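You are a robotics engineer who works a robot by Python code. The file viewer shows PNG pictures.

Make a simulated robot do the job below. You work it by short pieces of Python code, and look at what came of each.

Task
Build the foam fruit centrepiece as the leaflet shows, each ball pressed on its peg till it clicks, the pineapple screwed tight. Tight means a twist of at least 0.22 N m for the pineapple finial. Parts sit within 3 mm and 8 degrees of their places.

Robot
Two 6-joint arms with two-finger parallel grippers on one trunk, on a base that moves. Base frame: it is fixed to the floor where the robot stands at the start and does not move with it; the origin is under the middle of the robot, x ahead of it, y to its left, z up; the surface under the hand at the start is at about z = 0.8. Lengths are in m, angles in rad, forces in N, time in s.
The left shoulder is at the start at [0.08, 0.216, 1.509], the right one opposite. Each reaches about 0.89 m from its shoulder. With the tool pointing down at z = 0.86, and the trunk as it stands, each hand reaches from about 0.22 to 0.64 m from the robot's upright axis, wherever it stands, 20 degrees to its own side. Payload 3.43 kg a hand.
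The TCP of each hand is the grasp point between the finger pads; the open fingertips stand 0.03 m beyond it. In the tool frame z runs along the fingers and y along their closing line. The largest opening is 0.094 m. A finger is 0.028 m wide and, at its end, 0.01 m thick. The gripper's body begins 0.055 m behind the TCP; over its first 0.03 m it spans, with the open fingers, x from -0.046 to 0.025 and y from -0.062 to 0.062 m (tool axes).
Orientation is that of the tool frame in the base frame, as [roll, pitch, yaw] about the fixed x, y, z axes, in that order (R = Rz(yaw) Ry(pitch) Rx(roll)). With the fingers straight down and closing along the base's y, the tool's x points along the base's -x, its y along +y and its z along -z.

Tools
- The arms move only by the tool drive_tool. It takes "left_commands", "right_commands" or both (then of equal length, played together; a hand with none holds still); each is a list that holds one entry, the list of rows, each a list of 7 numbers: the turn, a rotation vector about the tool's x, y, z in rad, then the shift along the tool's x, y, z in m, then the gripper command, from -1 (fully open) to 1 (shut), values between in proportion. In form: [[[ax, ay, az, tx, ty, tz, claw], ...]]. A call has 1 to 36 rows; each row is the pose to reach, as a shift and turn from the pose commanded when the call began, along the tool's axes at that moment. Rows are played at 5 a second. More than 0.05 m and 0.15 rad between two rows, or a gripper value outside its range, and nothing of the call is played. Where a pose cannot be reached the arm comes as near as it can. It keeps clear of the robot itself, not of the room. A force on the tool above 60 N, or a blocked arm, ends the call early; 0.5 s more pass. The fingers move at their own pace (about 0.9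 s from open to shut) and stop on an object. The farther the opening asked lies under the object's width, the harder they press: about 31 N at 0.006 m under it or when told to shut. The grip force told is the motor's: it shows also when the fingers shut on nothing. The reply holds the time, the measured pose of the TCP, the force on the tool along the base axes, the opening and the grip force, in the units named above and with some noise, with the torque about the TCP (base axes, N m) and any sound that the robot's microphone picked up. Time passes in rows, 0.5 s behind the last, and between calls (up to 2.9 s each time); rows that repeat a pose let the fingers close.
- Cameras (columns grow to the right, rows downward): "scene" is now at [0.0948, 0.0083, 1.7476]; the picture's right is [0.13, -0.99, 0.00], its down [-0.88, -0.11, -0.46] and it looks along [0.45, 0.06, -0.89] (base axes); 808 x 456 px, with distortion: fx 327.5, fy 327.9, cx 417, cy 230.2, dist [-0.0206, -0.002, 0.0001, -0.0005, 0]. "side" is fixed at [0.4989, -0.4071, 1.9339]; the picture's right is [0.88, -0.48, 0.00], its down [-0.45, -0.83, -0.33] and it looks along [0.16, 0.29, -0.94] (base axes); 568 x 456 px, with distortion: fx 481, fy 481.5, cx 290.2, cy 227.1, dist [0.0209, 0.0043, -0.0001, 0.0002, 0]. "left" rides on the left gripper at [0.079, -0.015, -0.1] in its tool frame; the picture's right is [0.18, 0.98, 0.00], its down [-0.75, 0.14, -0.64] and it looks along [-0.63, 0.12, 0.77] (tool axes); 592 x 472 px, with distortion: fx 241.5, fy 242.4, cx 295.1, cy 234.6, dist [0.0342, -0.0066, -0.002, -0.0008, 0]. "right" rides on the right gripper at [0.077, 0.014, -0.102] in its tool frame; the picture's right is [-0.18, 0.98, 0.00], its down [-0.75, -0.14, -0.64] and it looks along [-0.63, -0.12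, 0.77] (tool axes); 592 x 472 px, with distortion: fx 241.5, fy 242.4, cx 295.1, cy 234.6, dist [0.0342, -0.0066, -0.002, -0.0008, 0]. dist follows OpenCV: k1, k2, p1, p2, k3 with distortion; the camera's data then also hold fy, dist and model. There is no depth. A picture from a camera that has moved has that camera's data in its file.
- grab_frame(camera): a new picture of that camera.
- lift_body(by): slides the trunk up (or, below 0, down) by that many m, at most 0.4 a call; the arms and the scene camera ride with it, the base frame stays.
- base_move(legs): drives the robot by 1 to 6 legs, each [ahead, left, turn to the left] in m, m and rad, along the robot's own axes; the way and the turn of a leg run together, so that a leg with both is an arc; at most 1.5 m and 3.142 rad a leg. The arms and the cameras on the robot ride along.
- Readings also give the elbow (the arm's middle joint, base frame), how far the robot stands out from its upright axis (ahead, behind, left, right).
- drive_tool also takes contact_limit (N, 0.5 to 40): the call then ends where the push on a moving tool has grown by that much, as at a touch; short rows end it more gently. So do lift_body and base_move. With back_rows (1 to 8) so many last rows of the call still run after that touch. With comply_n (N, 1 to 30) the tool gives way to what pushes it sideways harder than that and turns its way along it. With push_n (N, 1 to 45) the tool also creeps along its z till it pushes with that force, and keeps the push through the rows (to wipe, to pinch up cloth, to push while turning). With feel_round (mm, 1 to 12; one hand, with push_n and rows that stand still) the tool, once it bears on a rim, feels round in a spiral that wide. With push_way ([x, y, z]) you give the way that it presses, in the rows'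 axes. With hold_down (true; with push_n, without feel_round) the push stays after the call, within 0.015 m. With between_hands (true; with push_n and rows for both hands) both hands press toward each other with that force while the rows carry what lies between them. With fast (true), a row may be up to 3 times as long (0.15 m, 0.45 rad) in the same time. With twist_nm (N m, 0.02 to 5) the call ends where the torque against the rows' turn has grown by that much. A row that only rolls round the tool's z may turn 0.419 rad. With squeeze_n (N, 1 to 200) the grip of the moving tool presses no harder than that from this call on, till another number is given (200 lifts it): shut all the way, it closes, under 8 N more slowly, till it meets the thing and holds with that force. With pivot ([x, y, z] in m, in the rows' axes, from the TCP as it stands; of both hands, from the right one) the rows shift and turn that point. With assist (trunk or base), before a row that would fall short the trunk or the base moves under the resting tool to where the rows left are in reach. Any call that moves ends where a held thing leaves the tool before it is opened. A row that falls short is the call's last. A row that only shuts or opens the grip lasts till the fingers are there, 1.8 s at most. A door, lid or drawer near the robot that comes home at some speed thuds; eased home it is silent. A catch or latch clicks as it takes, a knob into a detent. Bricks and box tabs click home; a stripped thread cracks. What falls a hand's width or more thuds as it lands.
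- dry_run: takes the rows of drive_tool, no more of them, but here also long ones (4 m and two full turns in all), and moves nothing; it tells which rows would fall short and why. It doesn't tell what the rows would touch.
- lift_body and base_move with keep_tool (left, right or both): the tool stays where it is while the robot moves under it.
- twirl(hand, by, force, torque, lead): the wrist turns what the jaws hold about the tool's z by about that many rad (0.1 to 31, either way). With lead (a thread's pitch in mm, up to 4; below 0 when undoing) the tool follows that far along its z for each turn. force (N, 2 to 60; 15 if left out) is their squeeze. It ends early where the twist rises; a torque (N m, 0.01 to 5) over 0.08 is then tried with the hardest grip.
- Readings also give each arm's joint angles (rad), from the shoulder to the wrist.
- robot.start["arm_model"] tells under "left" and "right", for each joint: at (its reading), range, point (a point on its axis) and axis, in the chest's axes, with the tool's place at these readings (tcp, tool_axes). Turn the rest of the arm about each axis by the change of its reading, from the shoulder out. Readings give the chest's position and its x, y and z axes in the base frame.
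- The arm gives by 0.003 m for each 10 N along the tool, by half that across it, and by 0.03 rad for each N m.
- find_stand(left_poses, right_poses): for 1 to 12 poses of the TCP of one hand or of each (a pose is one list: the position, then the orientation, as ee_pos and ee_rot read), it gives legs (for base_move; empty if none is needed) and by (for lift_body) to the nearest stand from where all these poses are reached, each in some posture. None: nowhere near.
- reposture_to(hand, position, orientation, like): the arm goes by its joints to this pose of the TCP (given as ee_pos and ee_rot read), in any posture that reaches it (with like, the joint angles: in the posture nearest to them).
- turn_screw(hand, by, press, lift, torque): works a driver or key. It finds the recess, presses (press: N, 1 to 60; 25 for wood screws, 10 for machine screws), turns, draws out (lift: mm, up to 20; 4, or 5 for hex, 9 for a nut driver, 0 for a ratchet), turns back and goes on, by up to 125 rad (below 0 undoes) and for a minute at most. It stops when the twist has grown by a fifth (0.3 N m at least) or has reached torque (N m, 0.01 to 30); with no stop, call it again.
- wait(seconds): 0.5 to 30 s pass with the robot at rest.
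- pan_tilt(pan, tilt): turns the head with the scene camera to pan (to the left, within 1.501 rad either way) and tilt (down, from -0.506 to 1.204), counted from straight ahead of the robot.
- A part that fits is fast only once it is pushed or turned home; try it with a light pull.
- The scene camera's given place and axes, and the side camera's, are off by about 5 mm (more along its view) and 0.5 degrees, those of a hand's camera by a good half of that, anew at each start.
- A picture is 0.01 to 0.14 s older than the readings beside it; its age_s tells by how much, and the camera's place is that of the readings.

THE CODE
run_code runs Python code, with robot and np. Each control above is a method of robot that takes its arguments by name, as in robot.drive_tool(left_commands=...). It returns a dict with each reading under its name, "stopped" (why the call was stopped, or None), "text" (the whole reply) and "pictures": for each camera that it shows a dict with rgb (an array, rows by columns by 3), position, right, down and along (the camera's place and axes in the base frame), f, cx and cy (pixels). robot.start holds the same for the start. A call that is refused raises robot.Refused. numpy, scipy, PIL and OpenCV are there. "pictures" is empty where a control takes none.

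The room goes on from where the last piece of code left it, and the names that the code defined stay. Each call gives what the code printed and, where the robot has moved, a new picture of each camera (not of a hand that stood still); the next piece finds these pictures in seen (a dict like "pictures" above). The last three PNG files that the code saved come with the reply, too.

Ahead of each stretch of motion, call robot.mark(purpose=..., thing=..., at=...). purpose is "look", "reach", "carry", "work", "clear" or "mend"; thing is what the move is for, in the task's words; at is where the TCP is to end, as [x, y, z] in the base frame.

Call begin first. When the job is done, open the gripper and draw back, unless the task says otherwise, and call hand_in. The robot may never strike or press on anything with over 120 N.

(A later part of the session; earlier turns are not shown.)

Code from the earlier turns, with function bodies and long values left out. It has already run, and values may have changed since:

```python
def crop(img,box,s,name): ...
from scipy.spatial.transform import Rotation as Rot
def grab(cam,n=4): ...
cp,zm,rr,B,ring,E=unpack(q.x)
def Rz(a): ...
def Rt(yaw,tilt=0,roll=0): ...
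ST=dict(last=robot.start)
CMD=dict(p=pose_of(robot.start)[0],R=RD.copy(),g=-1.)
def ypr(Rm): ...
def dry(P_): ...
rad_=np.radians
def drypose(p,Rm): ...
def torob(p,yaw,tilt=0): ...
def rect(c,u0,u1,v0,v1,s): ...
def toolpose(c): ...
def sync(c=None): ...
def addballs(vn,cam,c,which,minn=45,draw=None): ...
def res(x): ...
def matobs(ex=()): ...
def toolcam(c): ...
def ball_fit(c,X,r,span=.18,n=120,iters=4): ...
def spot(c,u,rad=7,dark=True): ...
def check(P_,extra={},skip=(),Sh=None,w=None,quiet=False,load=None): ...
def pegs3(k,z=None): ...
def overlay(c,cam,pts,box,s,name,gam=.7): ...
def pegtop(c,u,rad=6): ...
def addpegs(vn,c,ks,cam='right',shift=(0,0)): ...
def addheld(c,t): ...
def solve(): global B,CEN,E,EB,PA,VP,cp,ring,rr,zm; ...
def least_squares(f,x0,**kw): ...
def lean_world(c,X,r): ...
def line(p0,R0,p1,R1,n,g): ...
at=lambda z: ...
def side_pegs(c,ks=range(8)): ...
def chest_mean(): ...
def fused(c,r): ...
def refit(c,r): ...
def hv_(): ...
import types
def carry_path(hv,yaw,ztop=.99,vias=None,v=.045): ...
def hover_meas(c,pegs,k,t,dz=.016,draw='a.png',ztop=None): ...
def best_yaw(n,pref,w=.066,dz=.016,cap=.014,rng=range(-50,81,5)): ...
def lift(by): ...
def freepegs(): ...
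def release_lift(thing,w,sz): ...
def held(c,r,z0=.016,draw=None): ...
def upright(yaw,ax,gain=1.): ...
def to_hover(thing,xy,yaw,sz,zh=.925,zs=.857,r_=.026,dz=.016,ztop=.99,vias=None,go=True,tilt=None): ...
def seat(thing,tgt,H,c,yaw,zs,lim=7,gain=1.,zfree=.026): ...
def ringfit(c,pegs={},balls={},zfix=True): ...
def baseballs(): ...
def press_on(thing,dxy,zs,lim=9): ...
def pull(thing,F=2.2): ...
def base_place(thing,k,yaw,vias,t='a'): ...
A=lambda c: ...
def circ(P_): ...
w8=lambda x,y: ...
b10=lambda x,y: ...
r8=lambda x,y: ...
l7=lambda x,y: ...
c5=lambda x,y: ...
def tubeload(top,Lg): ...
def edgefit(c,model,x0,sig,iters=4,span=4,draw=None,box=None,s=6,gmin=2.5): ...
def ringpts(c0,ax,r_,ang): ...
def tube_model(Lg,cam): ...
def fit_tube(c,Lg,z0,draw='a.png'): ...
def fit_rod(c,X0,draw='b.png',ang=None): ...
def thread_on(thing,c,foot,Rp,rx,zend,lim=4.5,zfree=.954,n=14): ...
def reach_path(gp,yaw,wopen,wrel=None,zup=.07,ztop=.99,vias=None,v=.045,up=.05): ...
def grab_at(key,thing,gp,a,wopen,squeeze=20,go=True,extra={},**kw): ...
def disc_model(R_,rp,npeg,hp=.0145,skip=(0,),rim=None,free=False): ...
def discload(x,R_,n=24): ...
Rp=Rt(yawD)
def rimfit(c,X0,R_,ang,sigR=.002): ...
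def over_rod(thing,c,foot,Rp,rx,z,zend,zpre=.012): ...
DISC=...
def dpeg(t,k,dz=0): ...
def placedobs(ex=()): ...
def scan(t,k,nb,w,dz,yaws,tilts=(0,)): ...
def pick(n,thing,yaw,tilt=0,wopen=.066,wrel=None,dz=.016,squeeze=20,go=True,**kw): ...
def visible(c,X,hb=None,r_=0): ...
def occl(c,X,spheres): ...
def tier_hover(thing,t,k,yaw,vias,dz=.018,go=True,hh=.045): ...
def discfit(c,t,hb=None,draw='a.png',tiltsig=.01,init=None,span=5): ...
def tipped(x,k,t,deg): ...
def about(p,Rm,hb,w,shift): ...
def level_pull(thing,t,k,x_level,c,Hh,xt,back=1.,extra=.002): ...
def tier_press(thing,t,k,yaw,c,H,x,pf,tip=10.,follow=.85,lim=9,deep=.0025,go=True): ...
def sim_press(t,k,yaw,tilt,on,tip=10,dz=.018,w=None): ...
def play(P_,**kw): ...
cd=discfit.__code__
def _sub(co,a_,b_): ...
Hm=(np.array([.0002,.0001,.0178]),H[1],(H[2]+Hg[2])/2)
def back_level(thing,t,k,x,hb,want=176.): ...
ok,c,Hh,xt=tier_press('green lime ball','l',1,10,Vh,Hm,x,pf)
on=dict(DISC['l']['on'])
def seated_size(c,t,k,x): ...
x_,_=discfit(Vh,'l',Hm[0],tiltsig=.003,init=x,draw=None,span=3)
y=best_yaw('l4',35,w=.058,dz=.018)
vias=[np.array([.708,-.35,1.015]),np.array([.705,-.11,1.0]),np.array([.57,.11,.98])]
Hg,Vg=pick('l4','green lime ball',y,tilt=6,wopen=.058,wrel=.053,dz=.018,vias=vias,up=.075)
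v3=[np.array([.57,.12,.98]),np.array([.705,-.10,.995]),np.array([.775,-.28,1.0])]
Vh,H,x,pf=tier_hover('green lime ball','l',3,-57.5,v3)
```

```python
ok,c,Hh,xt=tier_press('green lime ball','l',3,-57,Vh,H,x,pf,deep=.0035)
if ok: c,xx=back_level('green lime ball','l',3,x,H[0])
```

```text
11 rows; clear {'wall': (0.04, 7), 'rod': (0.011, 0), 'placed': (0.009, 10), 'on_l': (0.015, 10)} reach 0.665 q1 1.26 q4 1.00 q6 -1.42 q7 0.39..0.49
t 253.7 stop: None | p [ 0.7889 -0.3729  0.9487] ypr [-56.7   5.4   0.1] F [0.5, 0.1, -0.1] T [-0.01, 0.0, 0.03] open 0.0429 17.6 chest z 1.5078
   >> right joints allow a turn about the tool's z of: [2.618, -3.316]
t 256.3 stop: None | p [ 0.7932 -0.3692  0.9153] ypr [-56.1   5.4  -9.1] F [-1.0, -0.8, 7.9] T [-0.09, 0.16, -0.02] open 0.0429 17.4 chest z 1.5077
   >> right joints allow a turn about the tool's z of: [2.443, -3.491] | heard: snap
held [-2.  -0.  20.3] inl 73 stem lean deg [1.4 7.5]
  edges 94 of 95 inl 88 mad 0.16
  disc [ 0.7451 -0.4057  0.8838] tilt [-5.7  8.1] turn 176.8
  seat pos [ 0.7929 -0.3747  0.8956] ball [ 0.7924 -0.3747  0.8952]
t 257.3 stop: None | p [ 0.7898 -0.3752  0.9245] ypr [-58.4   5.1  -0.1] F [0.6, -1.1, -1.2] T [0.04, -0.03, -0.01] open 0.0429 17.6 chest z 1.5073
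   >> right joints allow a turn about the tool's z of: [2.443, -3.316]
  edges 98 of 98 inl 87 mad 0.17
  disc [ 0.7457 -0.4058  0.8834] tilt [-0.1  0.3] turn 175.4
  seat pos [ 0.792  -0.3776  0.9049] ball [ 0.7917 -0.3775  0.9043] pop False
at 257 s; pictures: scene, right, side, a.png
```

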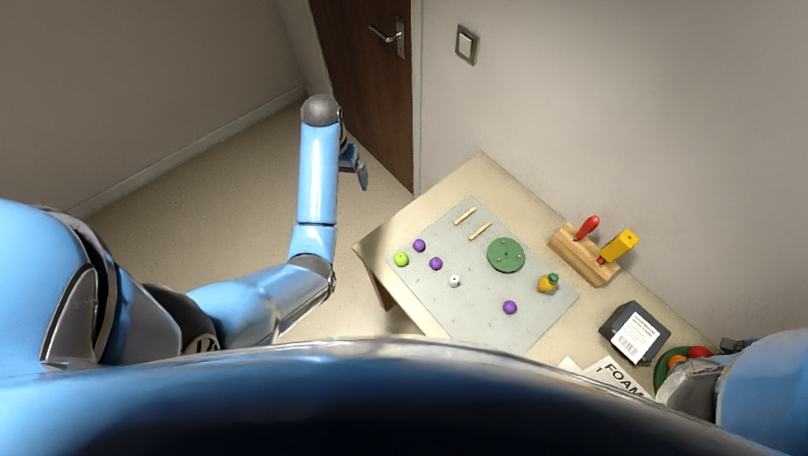

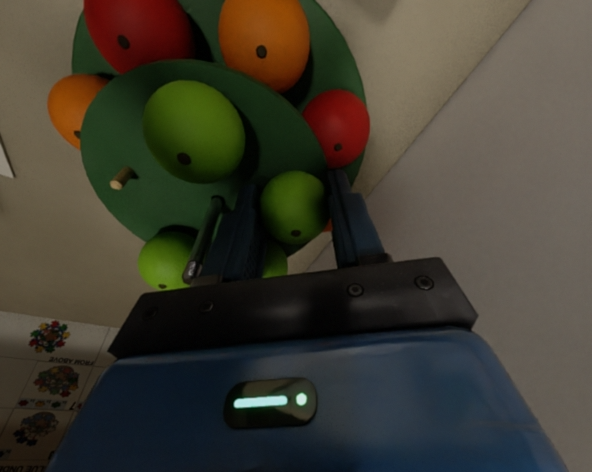

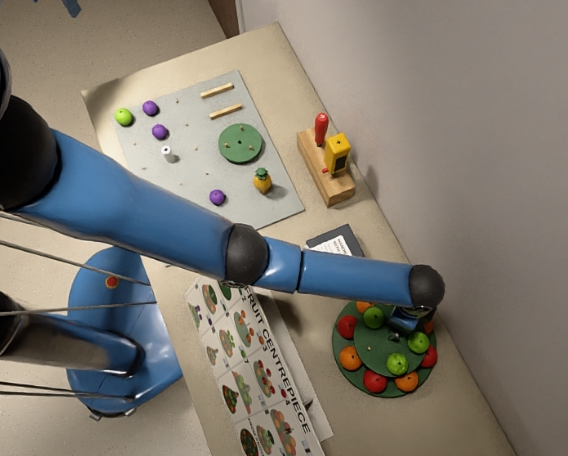

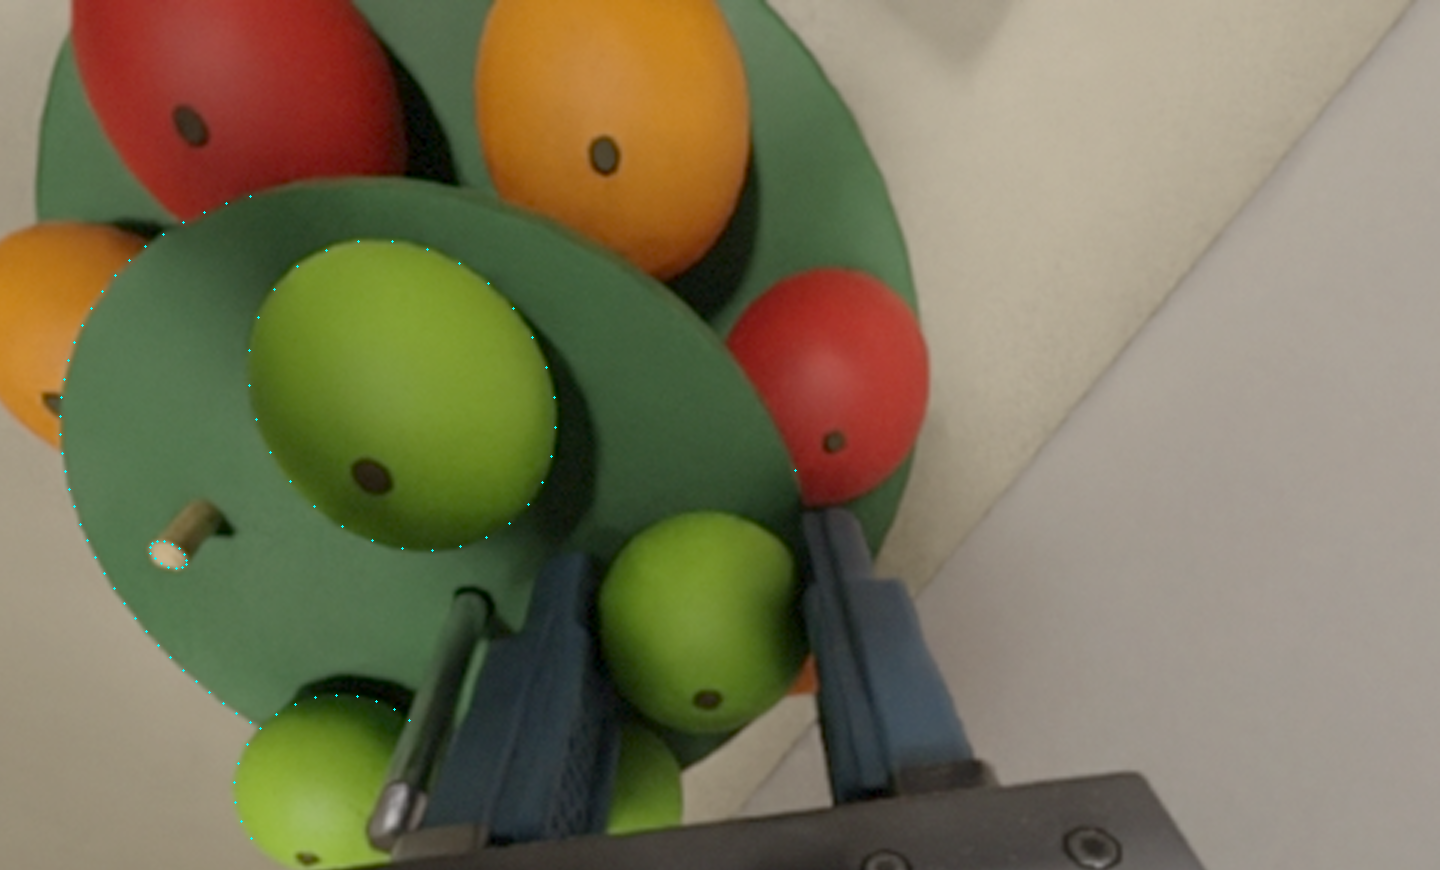

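```python
CMD['p']=CMD['p']+.5*(toolpose(c)[0]-CMD['p'])*[1,1,0]
DISC['l']['c']=np.array([.745,-.4056]); DISC['l']['z']=.881
y=best_yaw('l5',40,w=.058,dz=.018)
vias=[np.array([.765,-.27,1.0]),np.array([.705,-.10,.995]),np.array([.575,.18,.975])]
Hg,Vg=pick('l5','green lime ball',y,tilt=3,wopen=.058,wrel=.053,dz=.018,vias=vias,up=.07)
crop(grab('side',1)['rgb'],(320,280,450,410),6,'b.png')
v0=[np.array([.575,.18,.975]),np.array([.69,-.09,.995]),np.array([.685,-.29,1.0])]
Vh,H,x,pf=tier_hover('green lime ball','l',0,-94.5,v0)
```

```text
yaw l5 (0.014, 40)
26 rows; clear {'rod': (0.007, 0), 'tube': (0.035, 0), 'mp': (0.02, 24), 'pine': (0.038, 12), 'table': (0.01, 25), 'placed': (0.041, 0), 'MID': (0.026, 0), 'on_l': (0.016, 0)} reach 0.665 q1 1.26 q4 2.00 q6 -1.79 q7 0.33..0.74
t 264.8 stop: None | p [0.4491 0.4185 0.8444] ypr [40.3  3.   0.1] F [-0.2, 1.2, -0.2] T [-0.01, 0.0, -0.01] open 0.043 18.6 chest z 1.5074
   >> right joints allow a turn about the tool's z of: [2.269, -3.665]
pose err [-2.8 -1.3 -0.2]
held [5.9 1.4 7.6] inl 37 stem lean deg [-4.6  1.4]
27 rows; clear {'rod': (0.016, 26), 'mp': (0.023, 0), 'pine': (0.038, 12), 'table': (0.024, 0), 'on_l': (0.035, 24), 'L_rod': (0.028, 26), 'L_mp': (0.034, 0), 'L_pine': (0.03, 12), 'L_on_l': (0.04, 24), 'L_pegs_l': (0.043, 26)} reach 0.654 q1 1.42 q4 1.97 q6 -1.84 q7 0.69..1.09
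5 rows; clear {'rod': (0.006, 2), 'placed': (0.021, 4), 'MID': (0.006, 4), 'on_l': (0.015, 3)} reach 0.611 q1 1.42 q4 1.34 q6 -1.64 q7 0.87..0.88
t 270.6 stop: None | p [ 0.6914 -0.4009  0.9797] ypr [-94.3   2.8  -0. ] F [-0.2, -0.1, -0.2] T [-0.01, 0.02, 0.04] open 0.043 18.6 chest z 1.5074
   >> right joints allow a turn about the tool's z of: [2.094, -3.84]
pose err [-0.  -0.7 -1.6]
held [-4.5 -0.  17.9] inl 88 stem lean deg [-0.7  0.8]
  edges 150 of 150 inl 132 mad 0.19
  disc [ 0.7437 -0.4058  0.8807] tilt [-0.1  0.2] turn 175.4
  peg [ 0.6898 -0.4015  0.8968] off [-1.3 -0.2 -0.2]
at 271 s; pictures: scene, right, side, b.png, a.png
```

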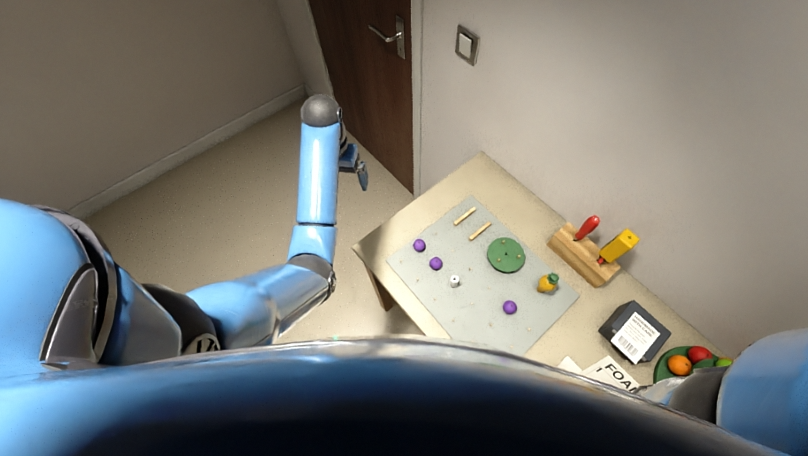

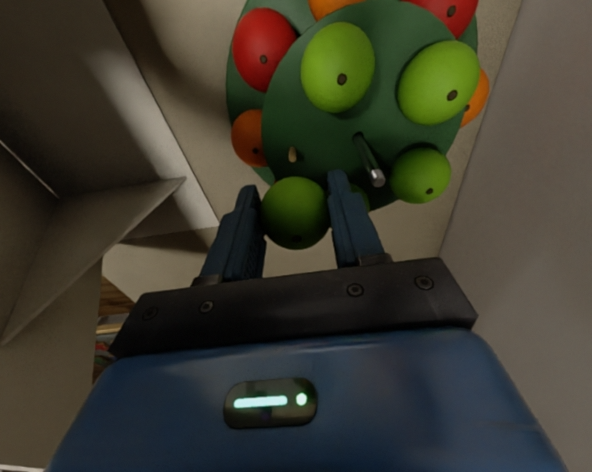

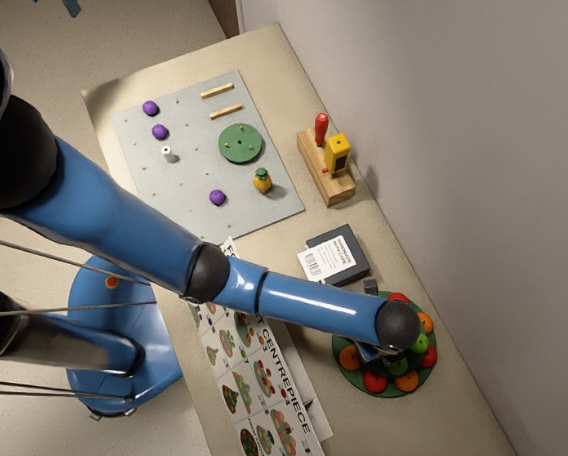

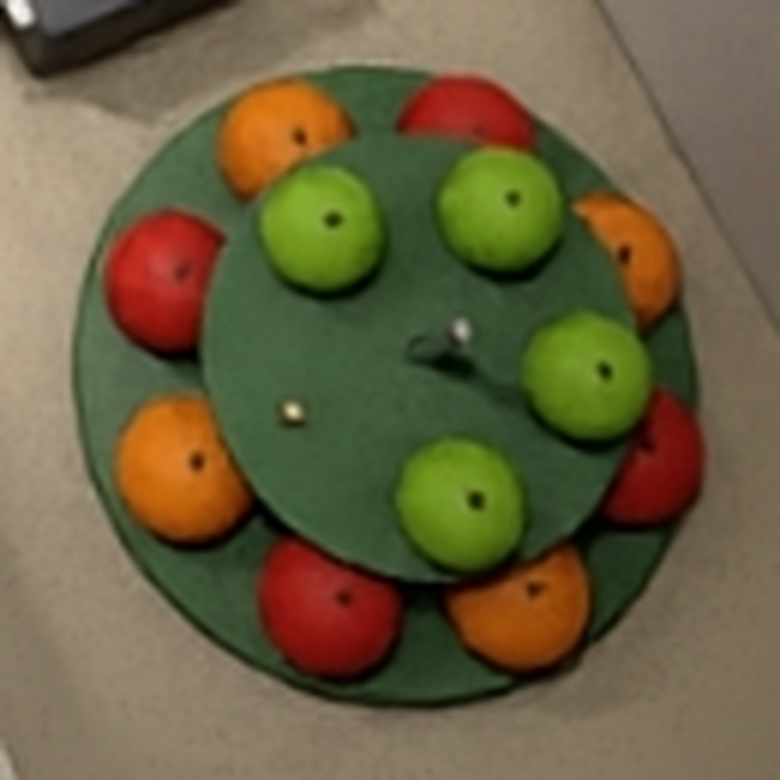

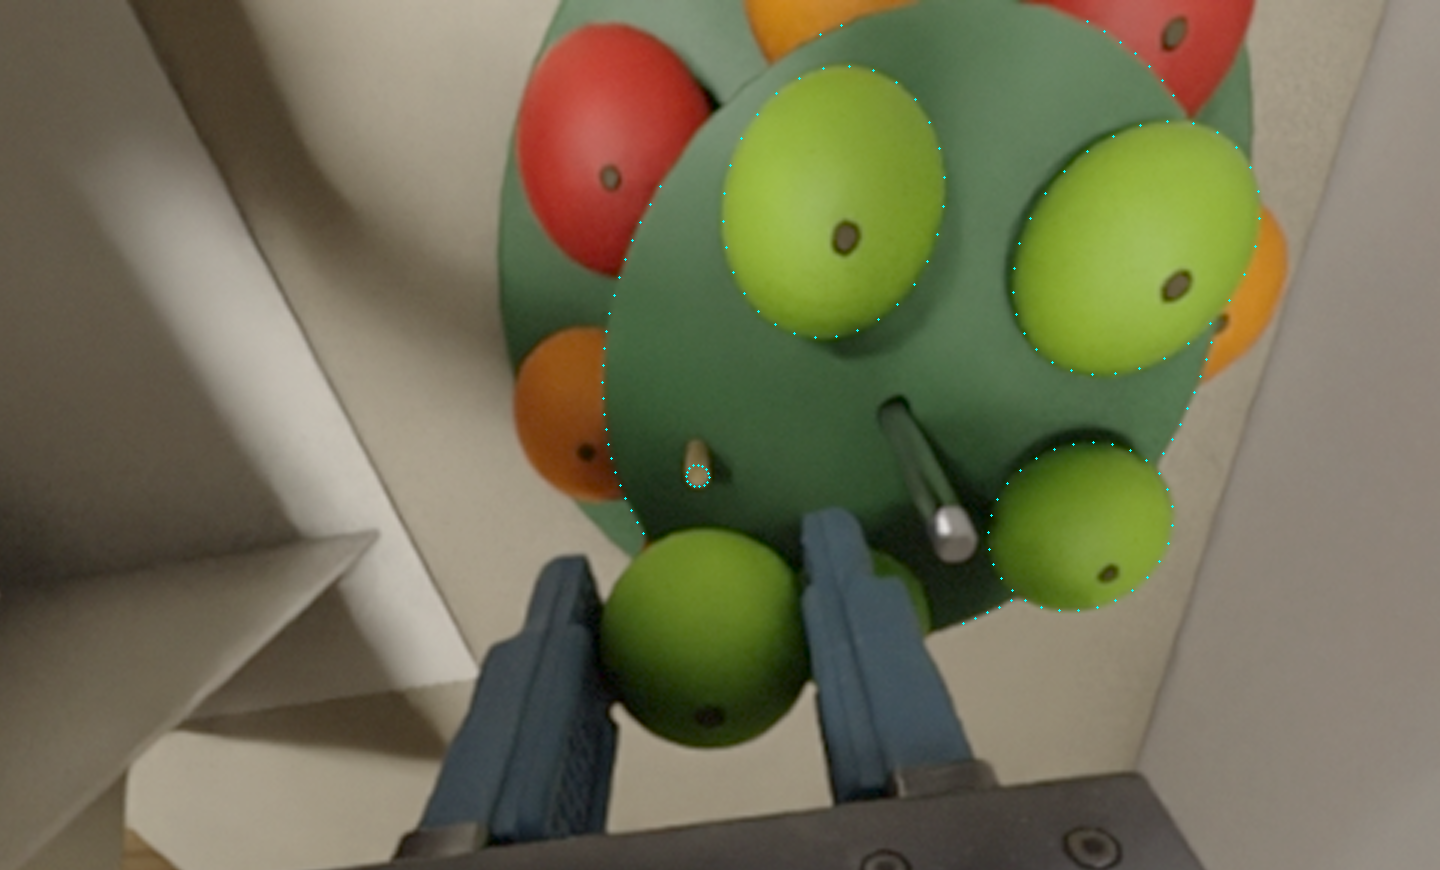

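```python
CMD['R']=Rz(rad_(.23))@CMD['R']
ok,c,Hh,xt=tier_press('green lime ball','l',0,-94.4,Vh,H,x,pf,deep=.003)
if ok: c,xx=back_level('green lime ball','l',0,x,H[0])
```

```text
11 rows; clear {'arm_leaf': (0.037, 10), 'rod': (0.012, 4), 'placed': (0.008, 10), 'on_l': (0.012, 4)} reach 0.602 q1 1.47 q4 1.29 q6 -1.55 q7 0.82..0.88
t 271.8 stop: None | p [ 0.6909 -0.3956  0.9452] ypr [-94.4   3.4   0.7] F [0.1, 0.5, -0.3] T [-0.01, -0.02, -0.03] open 0.043 17.9 chest z 1.5074
   >> right joints allow a turn about the tool's z of: [2.094, -3.84]
t 273.7 stop: stopped in row 7 (right hand): the force on the tool changed by as much as was asked; the commanded pose now lies on the row's line, as far along as the tool got | p [ 0.689  -0.3957  0.925 ] ypr [-94.7   3.3   1.2] F [0.2, -0.8, -0.8] T [-0.01, 0.0, 0.01] open 0.043 18.0 chest z 1.5074
   >> right joints allow a turn about the tool's z of: [2.094, -3.84] | stopped in row 7 (right hand): the force on the tool changed by as much as was asked; the commanded pose now lies on the row's line, as far along as the tool got
held [-5.3 -0.5 18.9] inl 60 stem lean deg [3.4 2. ]
  edges 118 of 119 inl 98 mad 0.23
  disc [ 0.7424 -0.4062  0.8812] tilt [-0.2  0. ] turn 174.6
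  seat pos [ 0.6886 -0.401   0.9027] ball [ 0.6884 -0.4012  0.907 ]
at 274 s; pictures: scene, right, side, a.png
```

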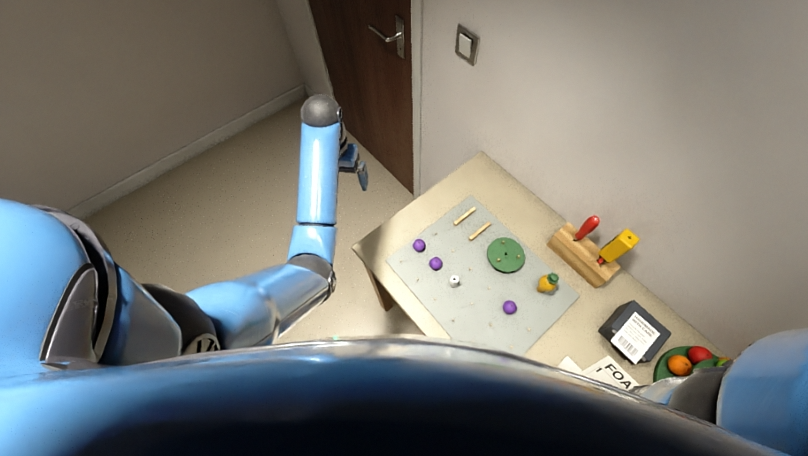

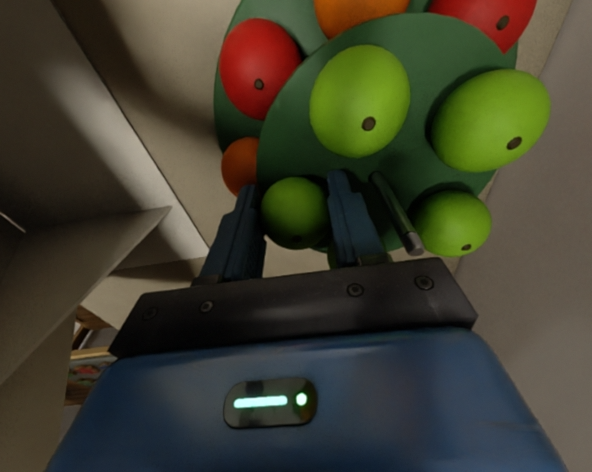

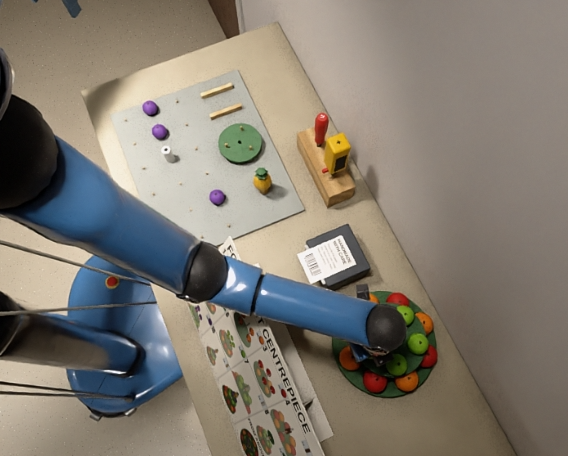

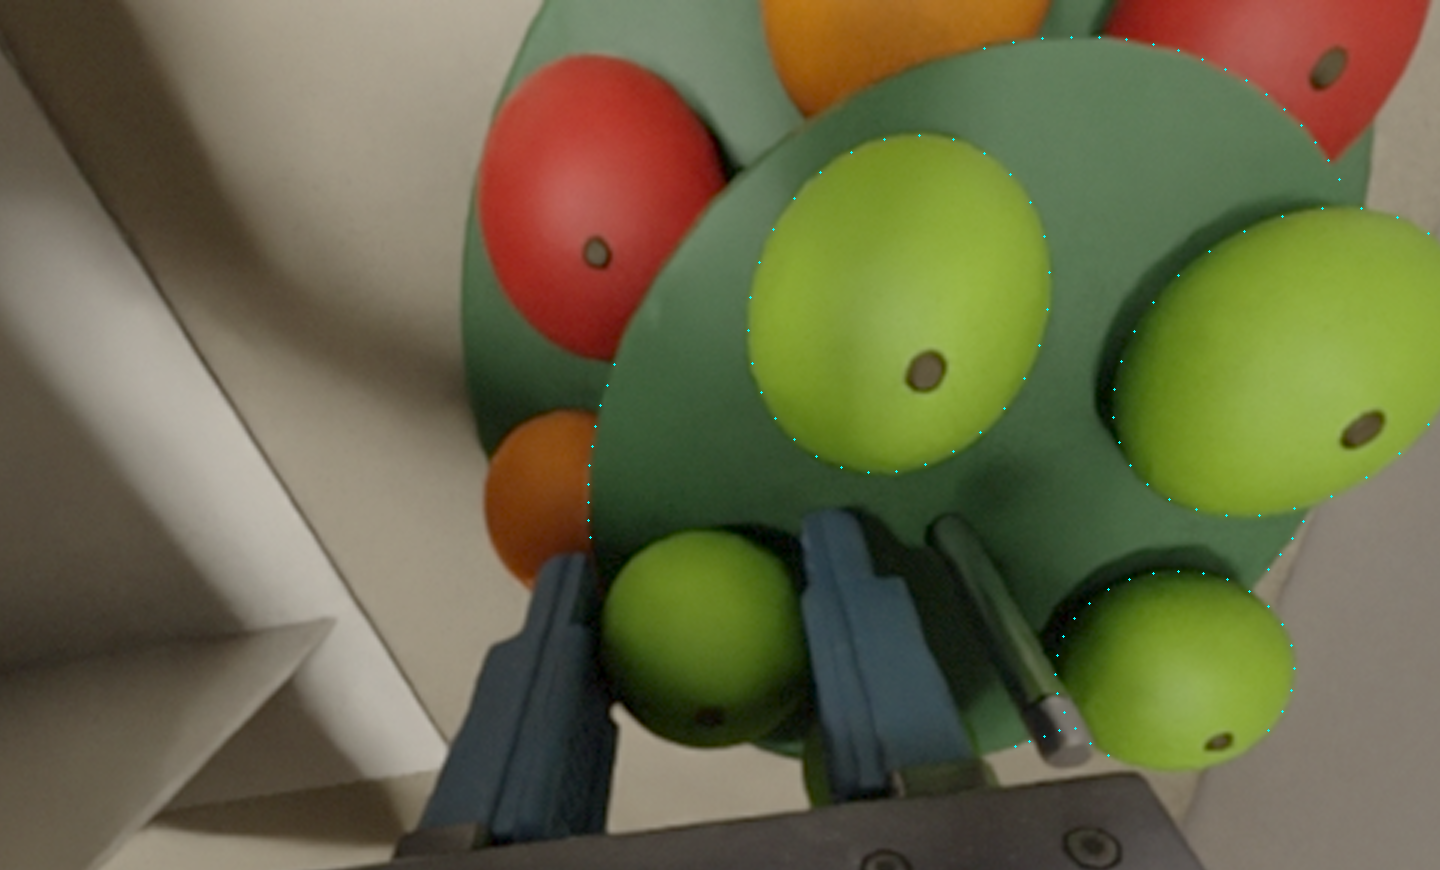

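```python
def tier_rows(t,k,Rp,hb,x,s0,err,tip=10.,follow=.8,deep=.003,hs=(.021,.016,.011,.006,.003),ha=.002):
    a=x[5]+2*np.pi*k/DISC[t]['n']; u=np.array([np.cos(a),np.sin(a),0]); w=np.array([-u[1],u[0],0]); ez=np.array([0,0,1.]); piv=np.r_[x[:2],x[2]-.006]+.011*u
    def pose(h,f):
        M=Rot.from_rotvec(w*rad_(tip)*f).as_matrix(); b=piv+M@(s0+ez*h-piv); b=b-u*.0012*min(1,2*f); Rm=Rot.from_rotvec(w*rad_(tip)*f*follow).as_matrix()@Rp; return b-Rm@hb-err,Rm,1.
    return [pose(h,0) for h in hs]+[pose(ha,f) for f in (.33,.66,1)]+[pose(.0005,1),pose(-.0015,1),pose(-deep,1)],pose
def after(r,rows):
    c2_=hv_(); pp,RR=toolpose(c2_)
    if r['stopped']: CMD['p'],CMD['R']=pp,RR
    return c2_,pp,RR
pp,RR=toolpose(c); CMD['p'],CMD['R']=pp,RR; hb=H[0]; xl=np.array(xt); xl[3:5]=0
s0=np.r_[(pp+RR@hb)[:2]+[.0002,.0001],xl[2]+rr['l']-.0005]
rows,pose=tier_rows('l',0,RR,hb,xl,s0,np.zeros(3),hs=(.003,))
robot.mark(purpose='work',thing='green lime ball',at=pose(0,1)[0].tolist())
r=play(rows,contact_limit=10); c,pp,RR=after(r,rows)
xt,pft=discfit(c,'l',hb,tiltsig=.05,init=tipped(xl,0,'l',9.5),span=6); print('  seat pos',pft(0,rr['l']-.0005),'ball',pp+RR@hb)
ST['rows']=[pose(.0035,0)]*5
if 'snap' in r['text']: c,xx=back_level('green lime ball','l',0,xl,hb)
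```

```text
t 275.2 stop: None | p [ 0.6853 -0.3949  0.9123] ypr [-94.9   3.6   9.3] F [-0.2, -0.3, 4.8] T [-0.03, -0.16, 0.01] open 0.043 18.1 chest z 1.5075
   >> right joints allow a turn about the tool's z of: [2.094, -3.84] | heard: snap
  edges 105 of 105 inl 91 mad 0.26
  disc [ 0.7439 -0.4065  0.8825] tilt [-1.2 -9. ] turn 174.0
  seat pos [ 0.6875 -0.4006  0.895 ] ball [ 0.6877 -0.4006  0.8946]
t 276.4 stop: None | p [ 0.6892 -0.3963  0.9231] ypr [-93.3   3.2   1.1] F [2.7, 1.0, -1.0] T [0.02, 0.02, 0.03] open 0.043 18.0 chest z 1.5074
   >> right joints allow a turn about the tool's z of: [2.094, -3.84]
  edges 109 of 111 inl 91 mad 0.24
  disc [ 0.7434 -0.4066  0.8848] tilt [-0.1 -0.3] turn 175.5
  seat pos [ 0.6894 -0.4023  0.9063] ball [ 0.6893 -0.4022  0.9054] pop False
at 276 s; pictures: scene, side, a.png
```

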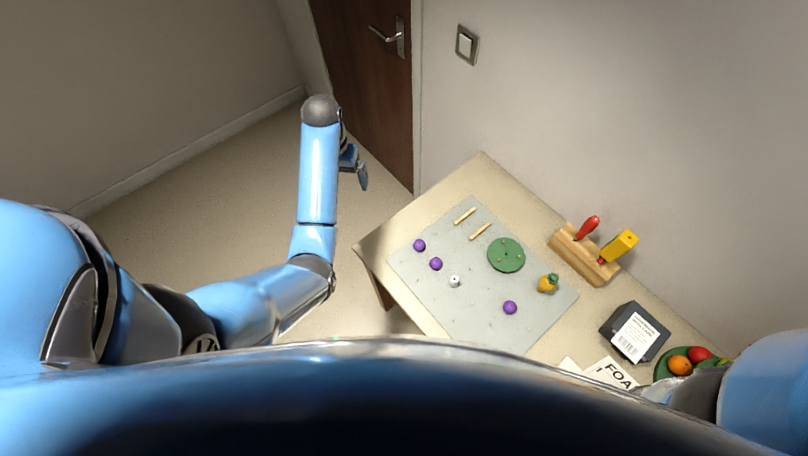

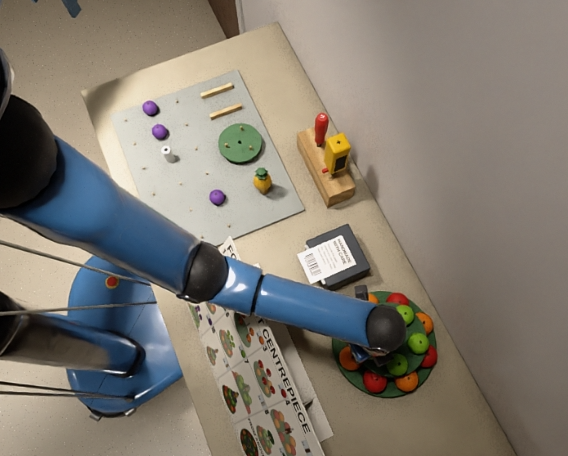

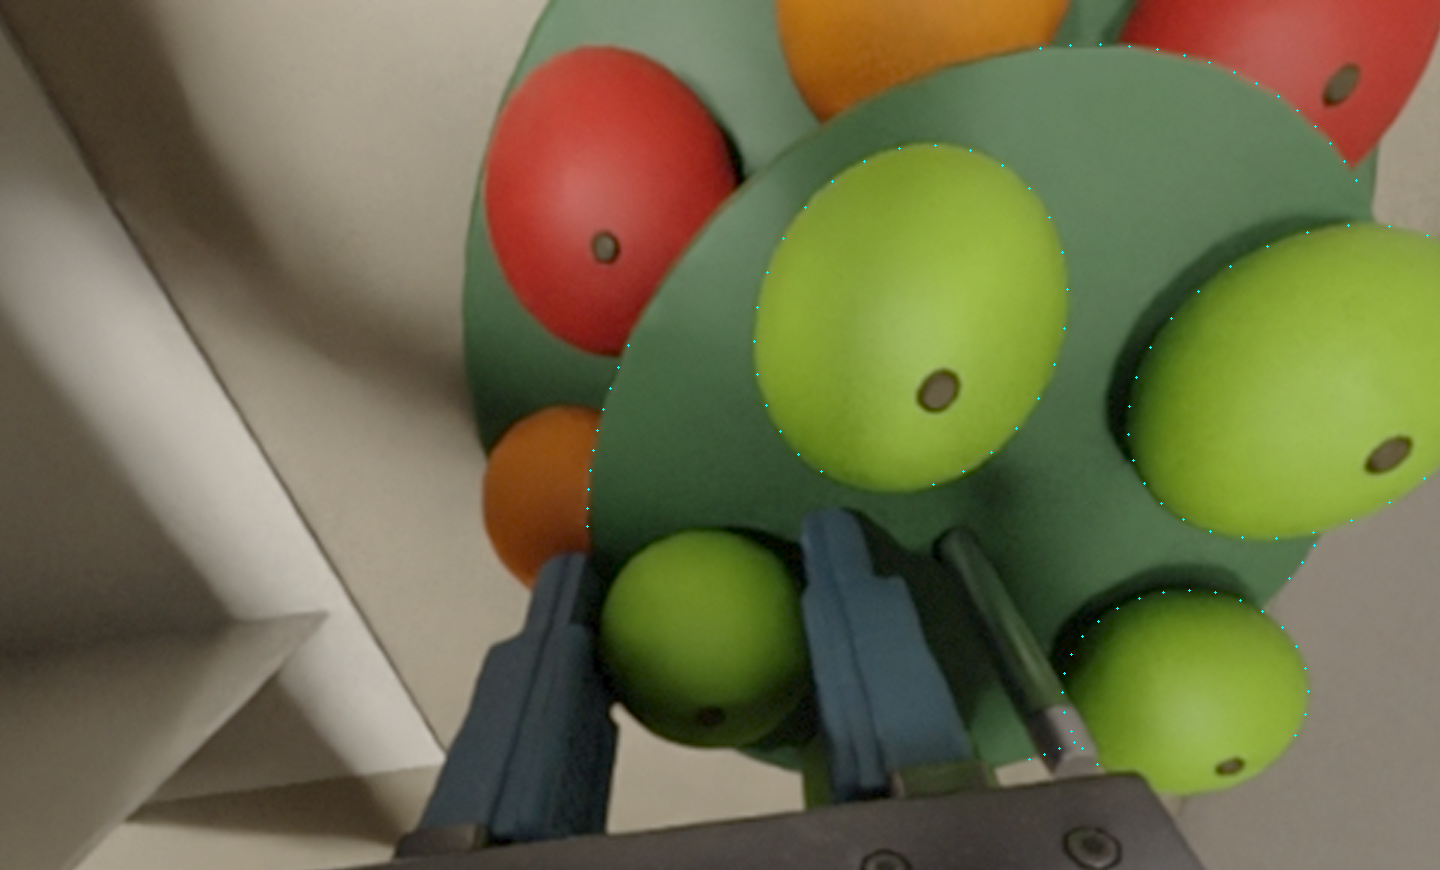

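```python
CEN=np.array([.7438,-.406]); DISC['l']['c']=CEN.copy()
gp=E['wt']+[0,0,.018]
Vw=grab_at('wt','white spacer',gp,(rad_(25),0),.044,wrel=.053,vias=[np.array([.685,-.28,1.0]),np.array([.695,-.09,.995]),np.array([.59,.11,.98])],zup=.06,up=.07)
ST['tilt']=0; ST['lastpeg']=None
foot0,ax0=fit_tube(Vw,.049,.0185,None)
hv=np.r_[CEN,1.058]
Pd=carry_path(hv,rad_(-40),vias=[np.array([.585,.12,.99]),np.array([.685,-.10,1.01]),np.array([.73,-.31,1.05])])
m,qs,Dd=check(Pd,{**matobs(),**placedobs()},w=.022,load=tubeload(.018,.049))
assert min(v[0] for v in m.values())>.012 and qs[:,5].min()>-1.995
robot.mark(purpose='carry',thing='white spacer',at=[*CEN,.948])
r=play(Pd); Vh=hv_(); print('pose err',((toolpose(Vh)[0]-CMD['p'])*1000).round(1),np.degrees(ypr(toolpose(Vh)[1])-ypr(CMD['R'])))
foot,ax=fit_tube(Vh,.049,.0185); x,pf=discfit(Vh,'l',None,draw=None)
rx=fit_rod(Vh,np.r_[x[:2],.9488]); p_,R_=toolpose(Vh); print('foot world',p_+R_@foot)
```

```text
23 rows; clear {'rod': (0.008, 0), 'tube': (0.034, 0), 'mp': (0.029, 22), 'pine': (0.039, 12), 'table': (0.039, 22), 'placed': (0.039, 0), 'MID': (0.024, 0), 'on_l': (0.012, 0)} reach 0.593 q1 1.42 q4 2.01 q6 -1.83 q7 0.63..0.85
t 283.1 stop: None | p [0.5092 0.2586 0.8723] ypr [25.  -0.1 -0.1] F [0.4, -0.6, 0.4] T [0.0, 0.0, -0.01] open 0.0215 14.4 chest z 1.5075
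   >> right joints allow a turn about the tool's z of: [2.269, -3.665]
pose err [-0.9  0.1 -0. ]
  edges 96 of 96 inl 75 mad 0.26
  tube top [-1.8 -0.2 18.4] lean deg [ 1.65 -0.54] r 0.0112 foot [-0.4 -0.6 67.4]
21 rows; clear {'mp': (0.043, 0), 'L_rod': (0.036, 19), 'L_pine': (0.031, 8)} reach 0.578 q1 1.37 q4 2.04 q6 -1.96 q7 -0.03..0.67
t 287.7 stop: None | p [ 0.744  -0.4077  1.0577] ypr [-39.7   0.1  -0.4] F [-0.2, -0.3, 0.0] T [0.02, 0.03, 0.01] open 0.0214 18.1 chest z 1.5074
   >> right joints allow a turn about the tool's z of: [2.967, -2.967]
pose err [-0.3 -0.2  0.4] [ 0.2231  0.1856 -0.4046]
  edges 96 of 96 inl 89 mad 0.13
  tube top [-1.7 -0.4 18.5] lean deg [ 1.03 -0.13] r 0.0112 foot [-0.8 -0.5 67.5]
  edges 199 of 202 inl 149 mad 0.29
  disc [ 0.7441 -0.4063  0.8813] tilt [-0.3 -0. ] turn 175.6
  edges 24 of 24 inl 24 mad 0.08
  rod [ 0.7449 -0.406   0.0038]
foot world [ 0.7438 -0.4075  0.9909]
at 288 s; pictures: scene, right, side, a.png, b.png
```

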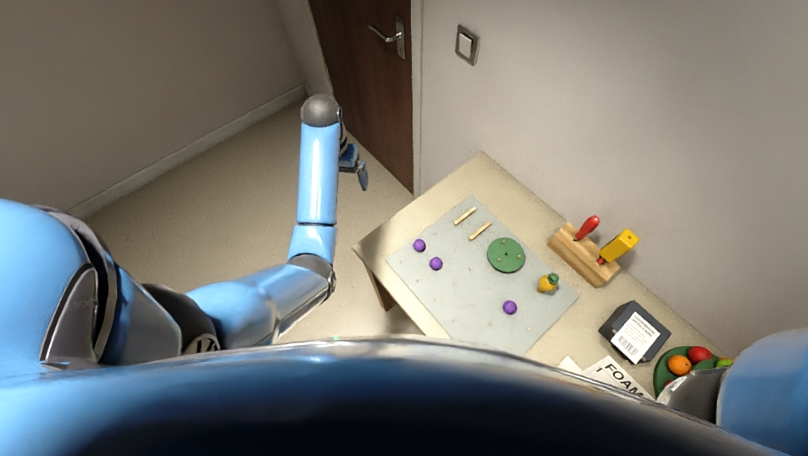

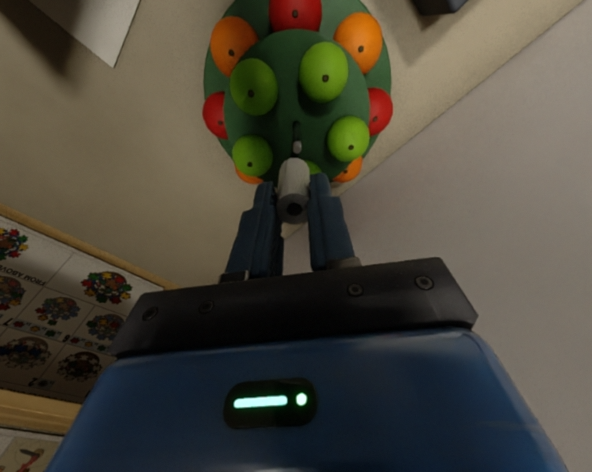

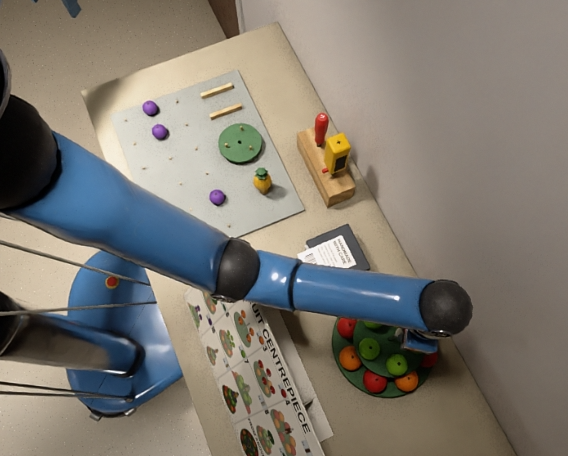

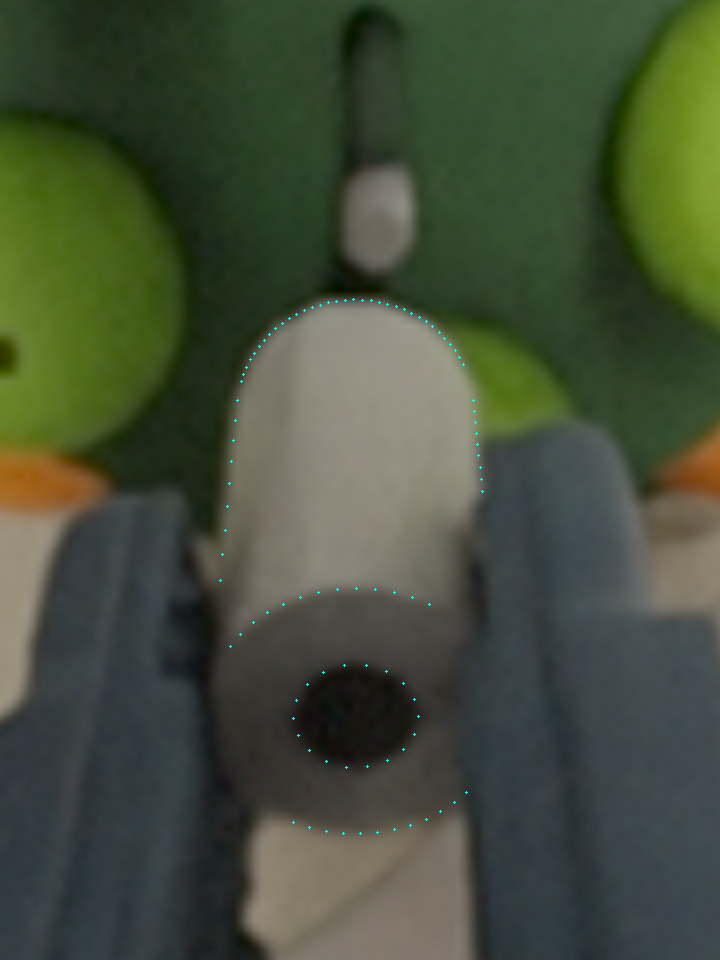

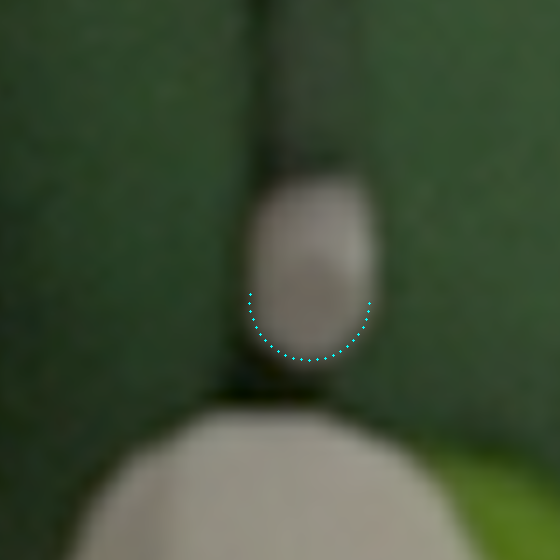

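```python
import inspect
print(CMD); print(foot,rx); print(Rp)
print(toolpose(Vh))
```

```text
{'p': array([ 0.7438, -0.406 ,  1.058 ]), 'R': array([[-0.766 ,  0.6428,  0.    ],
       [ 0.6428,  0.766 ,  0.    ],
       [ 0.    ,  0.    , -1.    ]]), 'g': 1.0}
[-0.0008 -0.0005  0.0675] [ 0.7449 -0.406 ]
[[-0.9259  0.3778  0.    ]
 [ 0.3778  0.9259  0.    ]
 [ 0.      0.     -1.    ]]
(array([ 0.7435, -0.4062,  1.0584]), array([[-0.7685,  0.6398, -0.002 ],
       [ 0.6398,  0.7685, -0.0075],
       [-0.0032, -0.0071, -1.    ]]))
at 288 s; pictures: none, as the robot has not moved
```

```python
cs=[grab('right',1) for _ in range(4)]
for c in cs:
    p_,R_=toolpose(c); print(p_,np.degrees(ypr(R_)).round(2))
print(np.degrees(ypr(toolpose(Vh)[1])))
crop(cs[-1]['rgb'],(100,60,500,380),3,'a.png')
print(cs[-1]['last'].keys())
```

```text
[ 0.7428 -0.405   1.0586] [-39.79   0.16  -0.4 ]
[ 0.7428 -0.405   1.0586] [-39.79   0.16  -0.4 ]
[ 0.7428 -0.405   1.0586] [-39.79   0.16  -0.4 ]
[ 0.7428 -0.405   1.0586] [-39.79   0.16  -0.4 ]
[-39.7769   0.1856  -0.4046]
dict_keys(['stopped', 'text', 'taken', 'pictures'])
at 288 s; pictures: a.png
```

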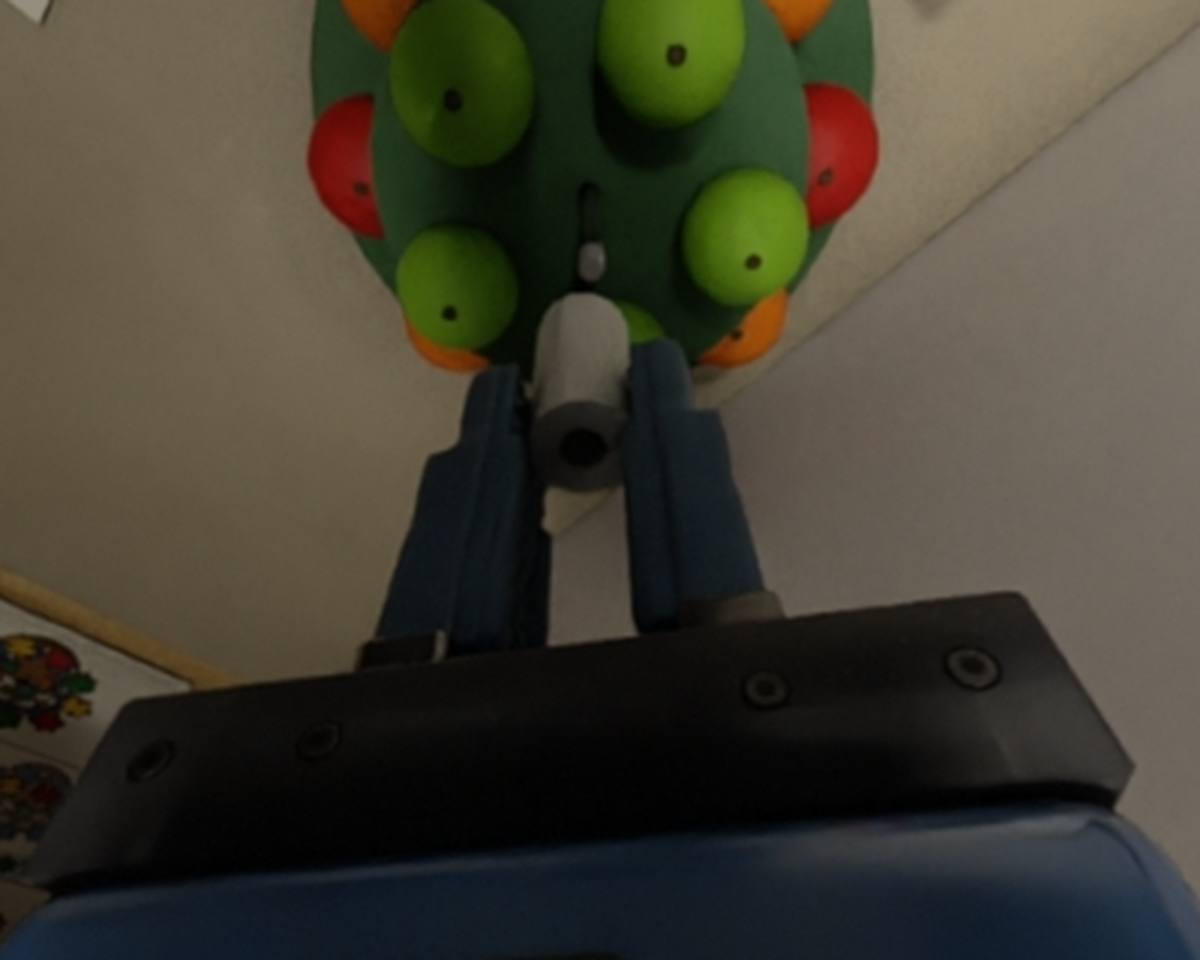

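```python
ft,axx=fit_tube(Vh,.049,.0185)
print(foot,ft,axx)
CMD['R']=toolpose(Vh)[1]
R0=Rt(rad_(-40)); a=R0@(-axx); w=np.cross(a,[0,0,1]); Rp=Rot.from_rotvec(w*.8).as_matrix()@R0
print(np.degrees(ypr(Rp)), Rp@axx)
```

```text
edges 96 of 96 inl 89 mad 0.13
  tube top [-1.7 -0.4 18.5] lean deg [ 1.03 -0.13] r 0.0112 foot [-0.8 -0.5 67.5]
[-0.0008 -0.0005  0.0675] [-0.0008 -0.0005  0.0675] [ 0.0181 -0.0023  0.9998]
[-40.0007   0.8274   0.1036] [-0.0031  0.002  -1.    ]
at 288 s; pictures: a.png
```

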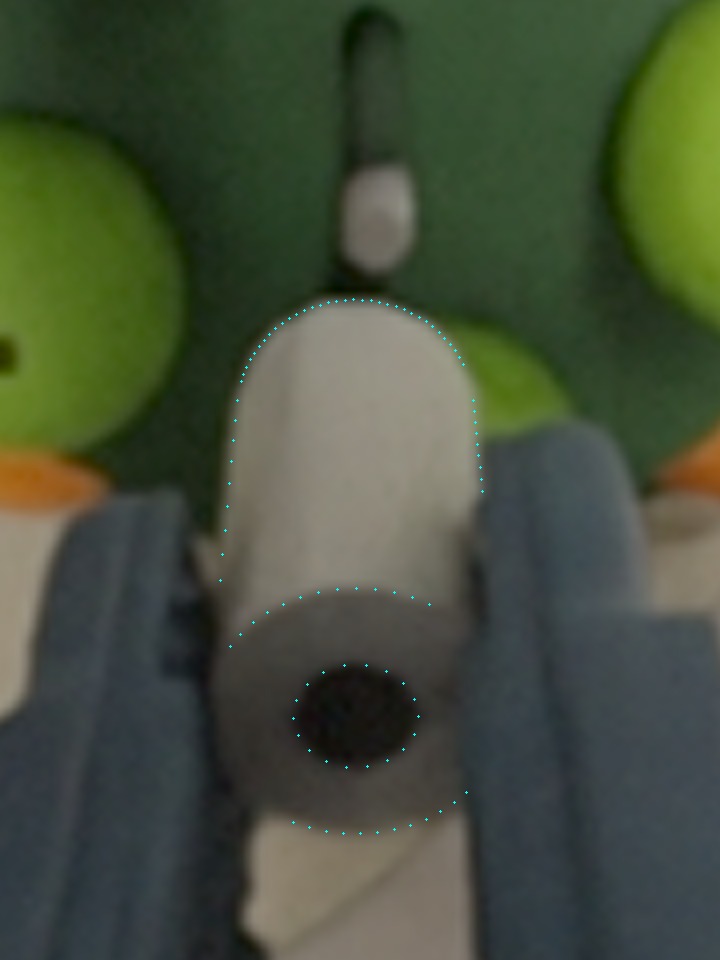

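```python
rxx=np.array([.7447,-.4061])
r,c=thread_on('white spacer',Vh,foot,Rp,rxx,.8795,lim=5)
print(r['stopped'],r['right_force'])
crop(c['rgb'],(150,60,450,300),4,'a.png')
```

```text
t 289.3 stop: None | p [ 0.7444 -0.403   1.0203] ypr [-40.3   0.7   0.5] F [-0.3, 0.0, 0.6] T [0.01, -0.04, -0.01] open 0.0214 18.5 chest z 1.5074
   >> right joints allow a turn about the tool's z of: [2.967, -2.967]
t 290.4 stop: stopped in row 3 (right hand): the force on the tool changed by as much as was asked; the commanded pose now lies on the row's line, as far along as the tool got | p [ 0.745  -0.4036  1.0151] ypr [-40.4   0.6   0.5] F [-0.8, 0.6, -0.3] T [-0.05, 0.04, 0.03] open 0.0214 18.1 chest z 1.5068
   >> right joints allow a turn about the tool's z of: [2.967, -2.967] | stopped in row 3 (right hand): the force on the tool changed by as much as was asked; the commanded pose now lies on the row's line, as far along as the tool got
foot at [ 0.7463 -0.4046  0.9471] want [ 0.7447 -0.4061  0.8795]
stopped in row 3 (right hand): the force on the tool changed by as much as was asked; the commanded pose now lies on the row's line, as far along as the tool got [-0.8, 0.6, -0.3]
at 290 s; pictures: scene, right, side, a.png
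```

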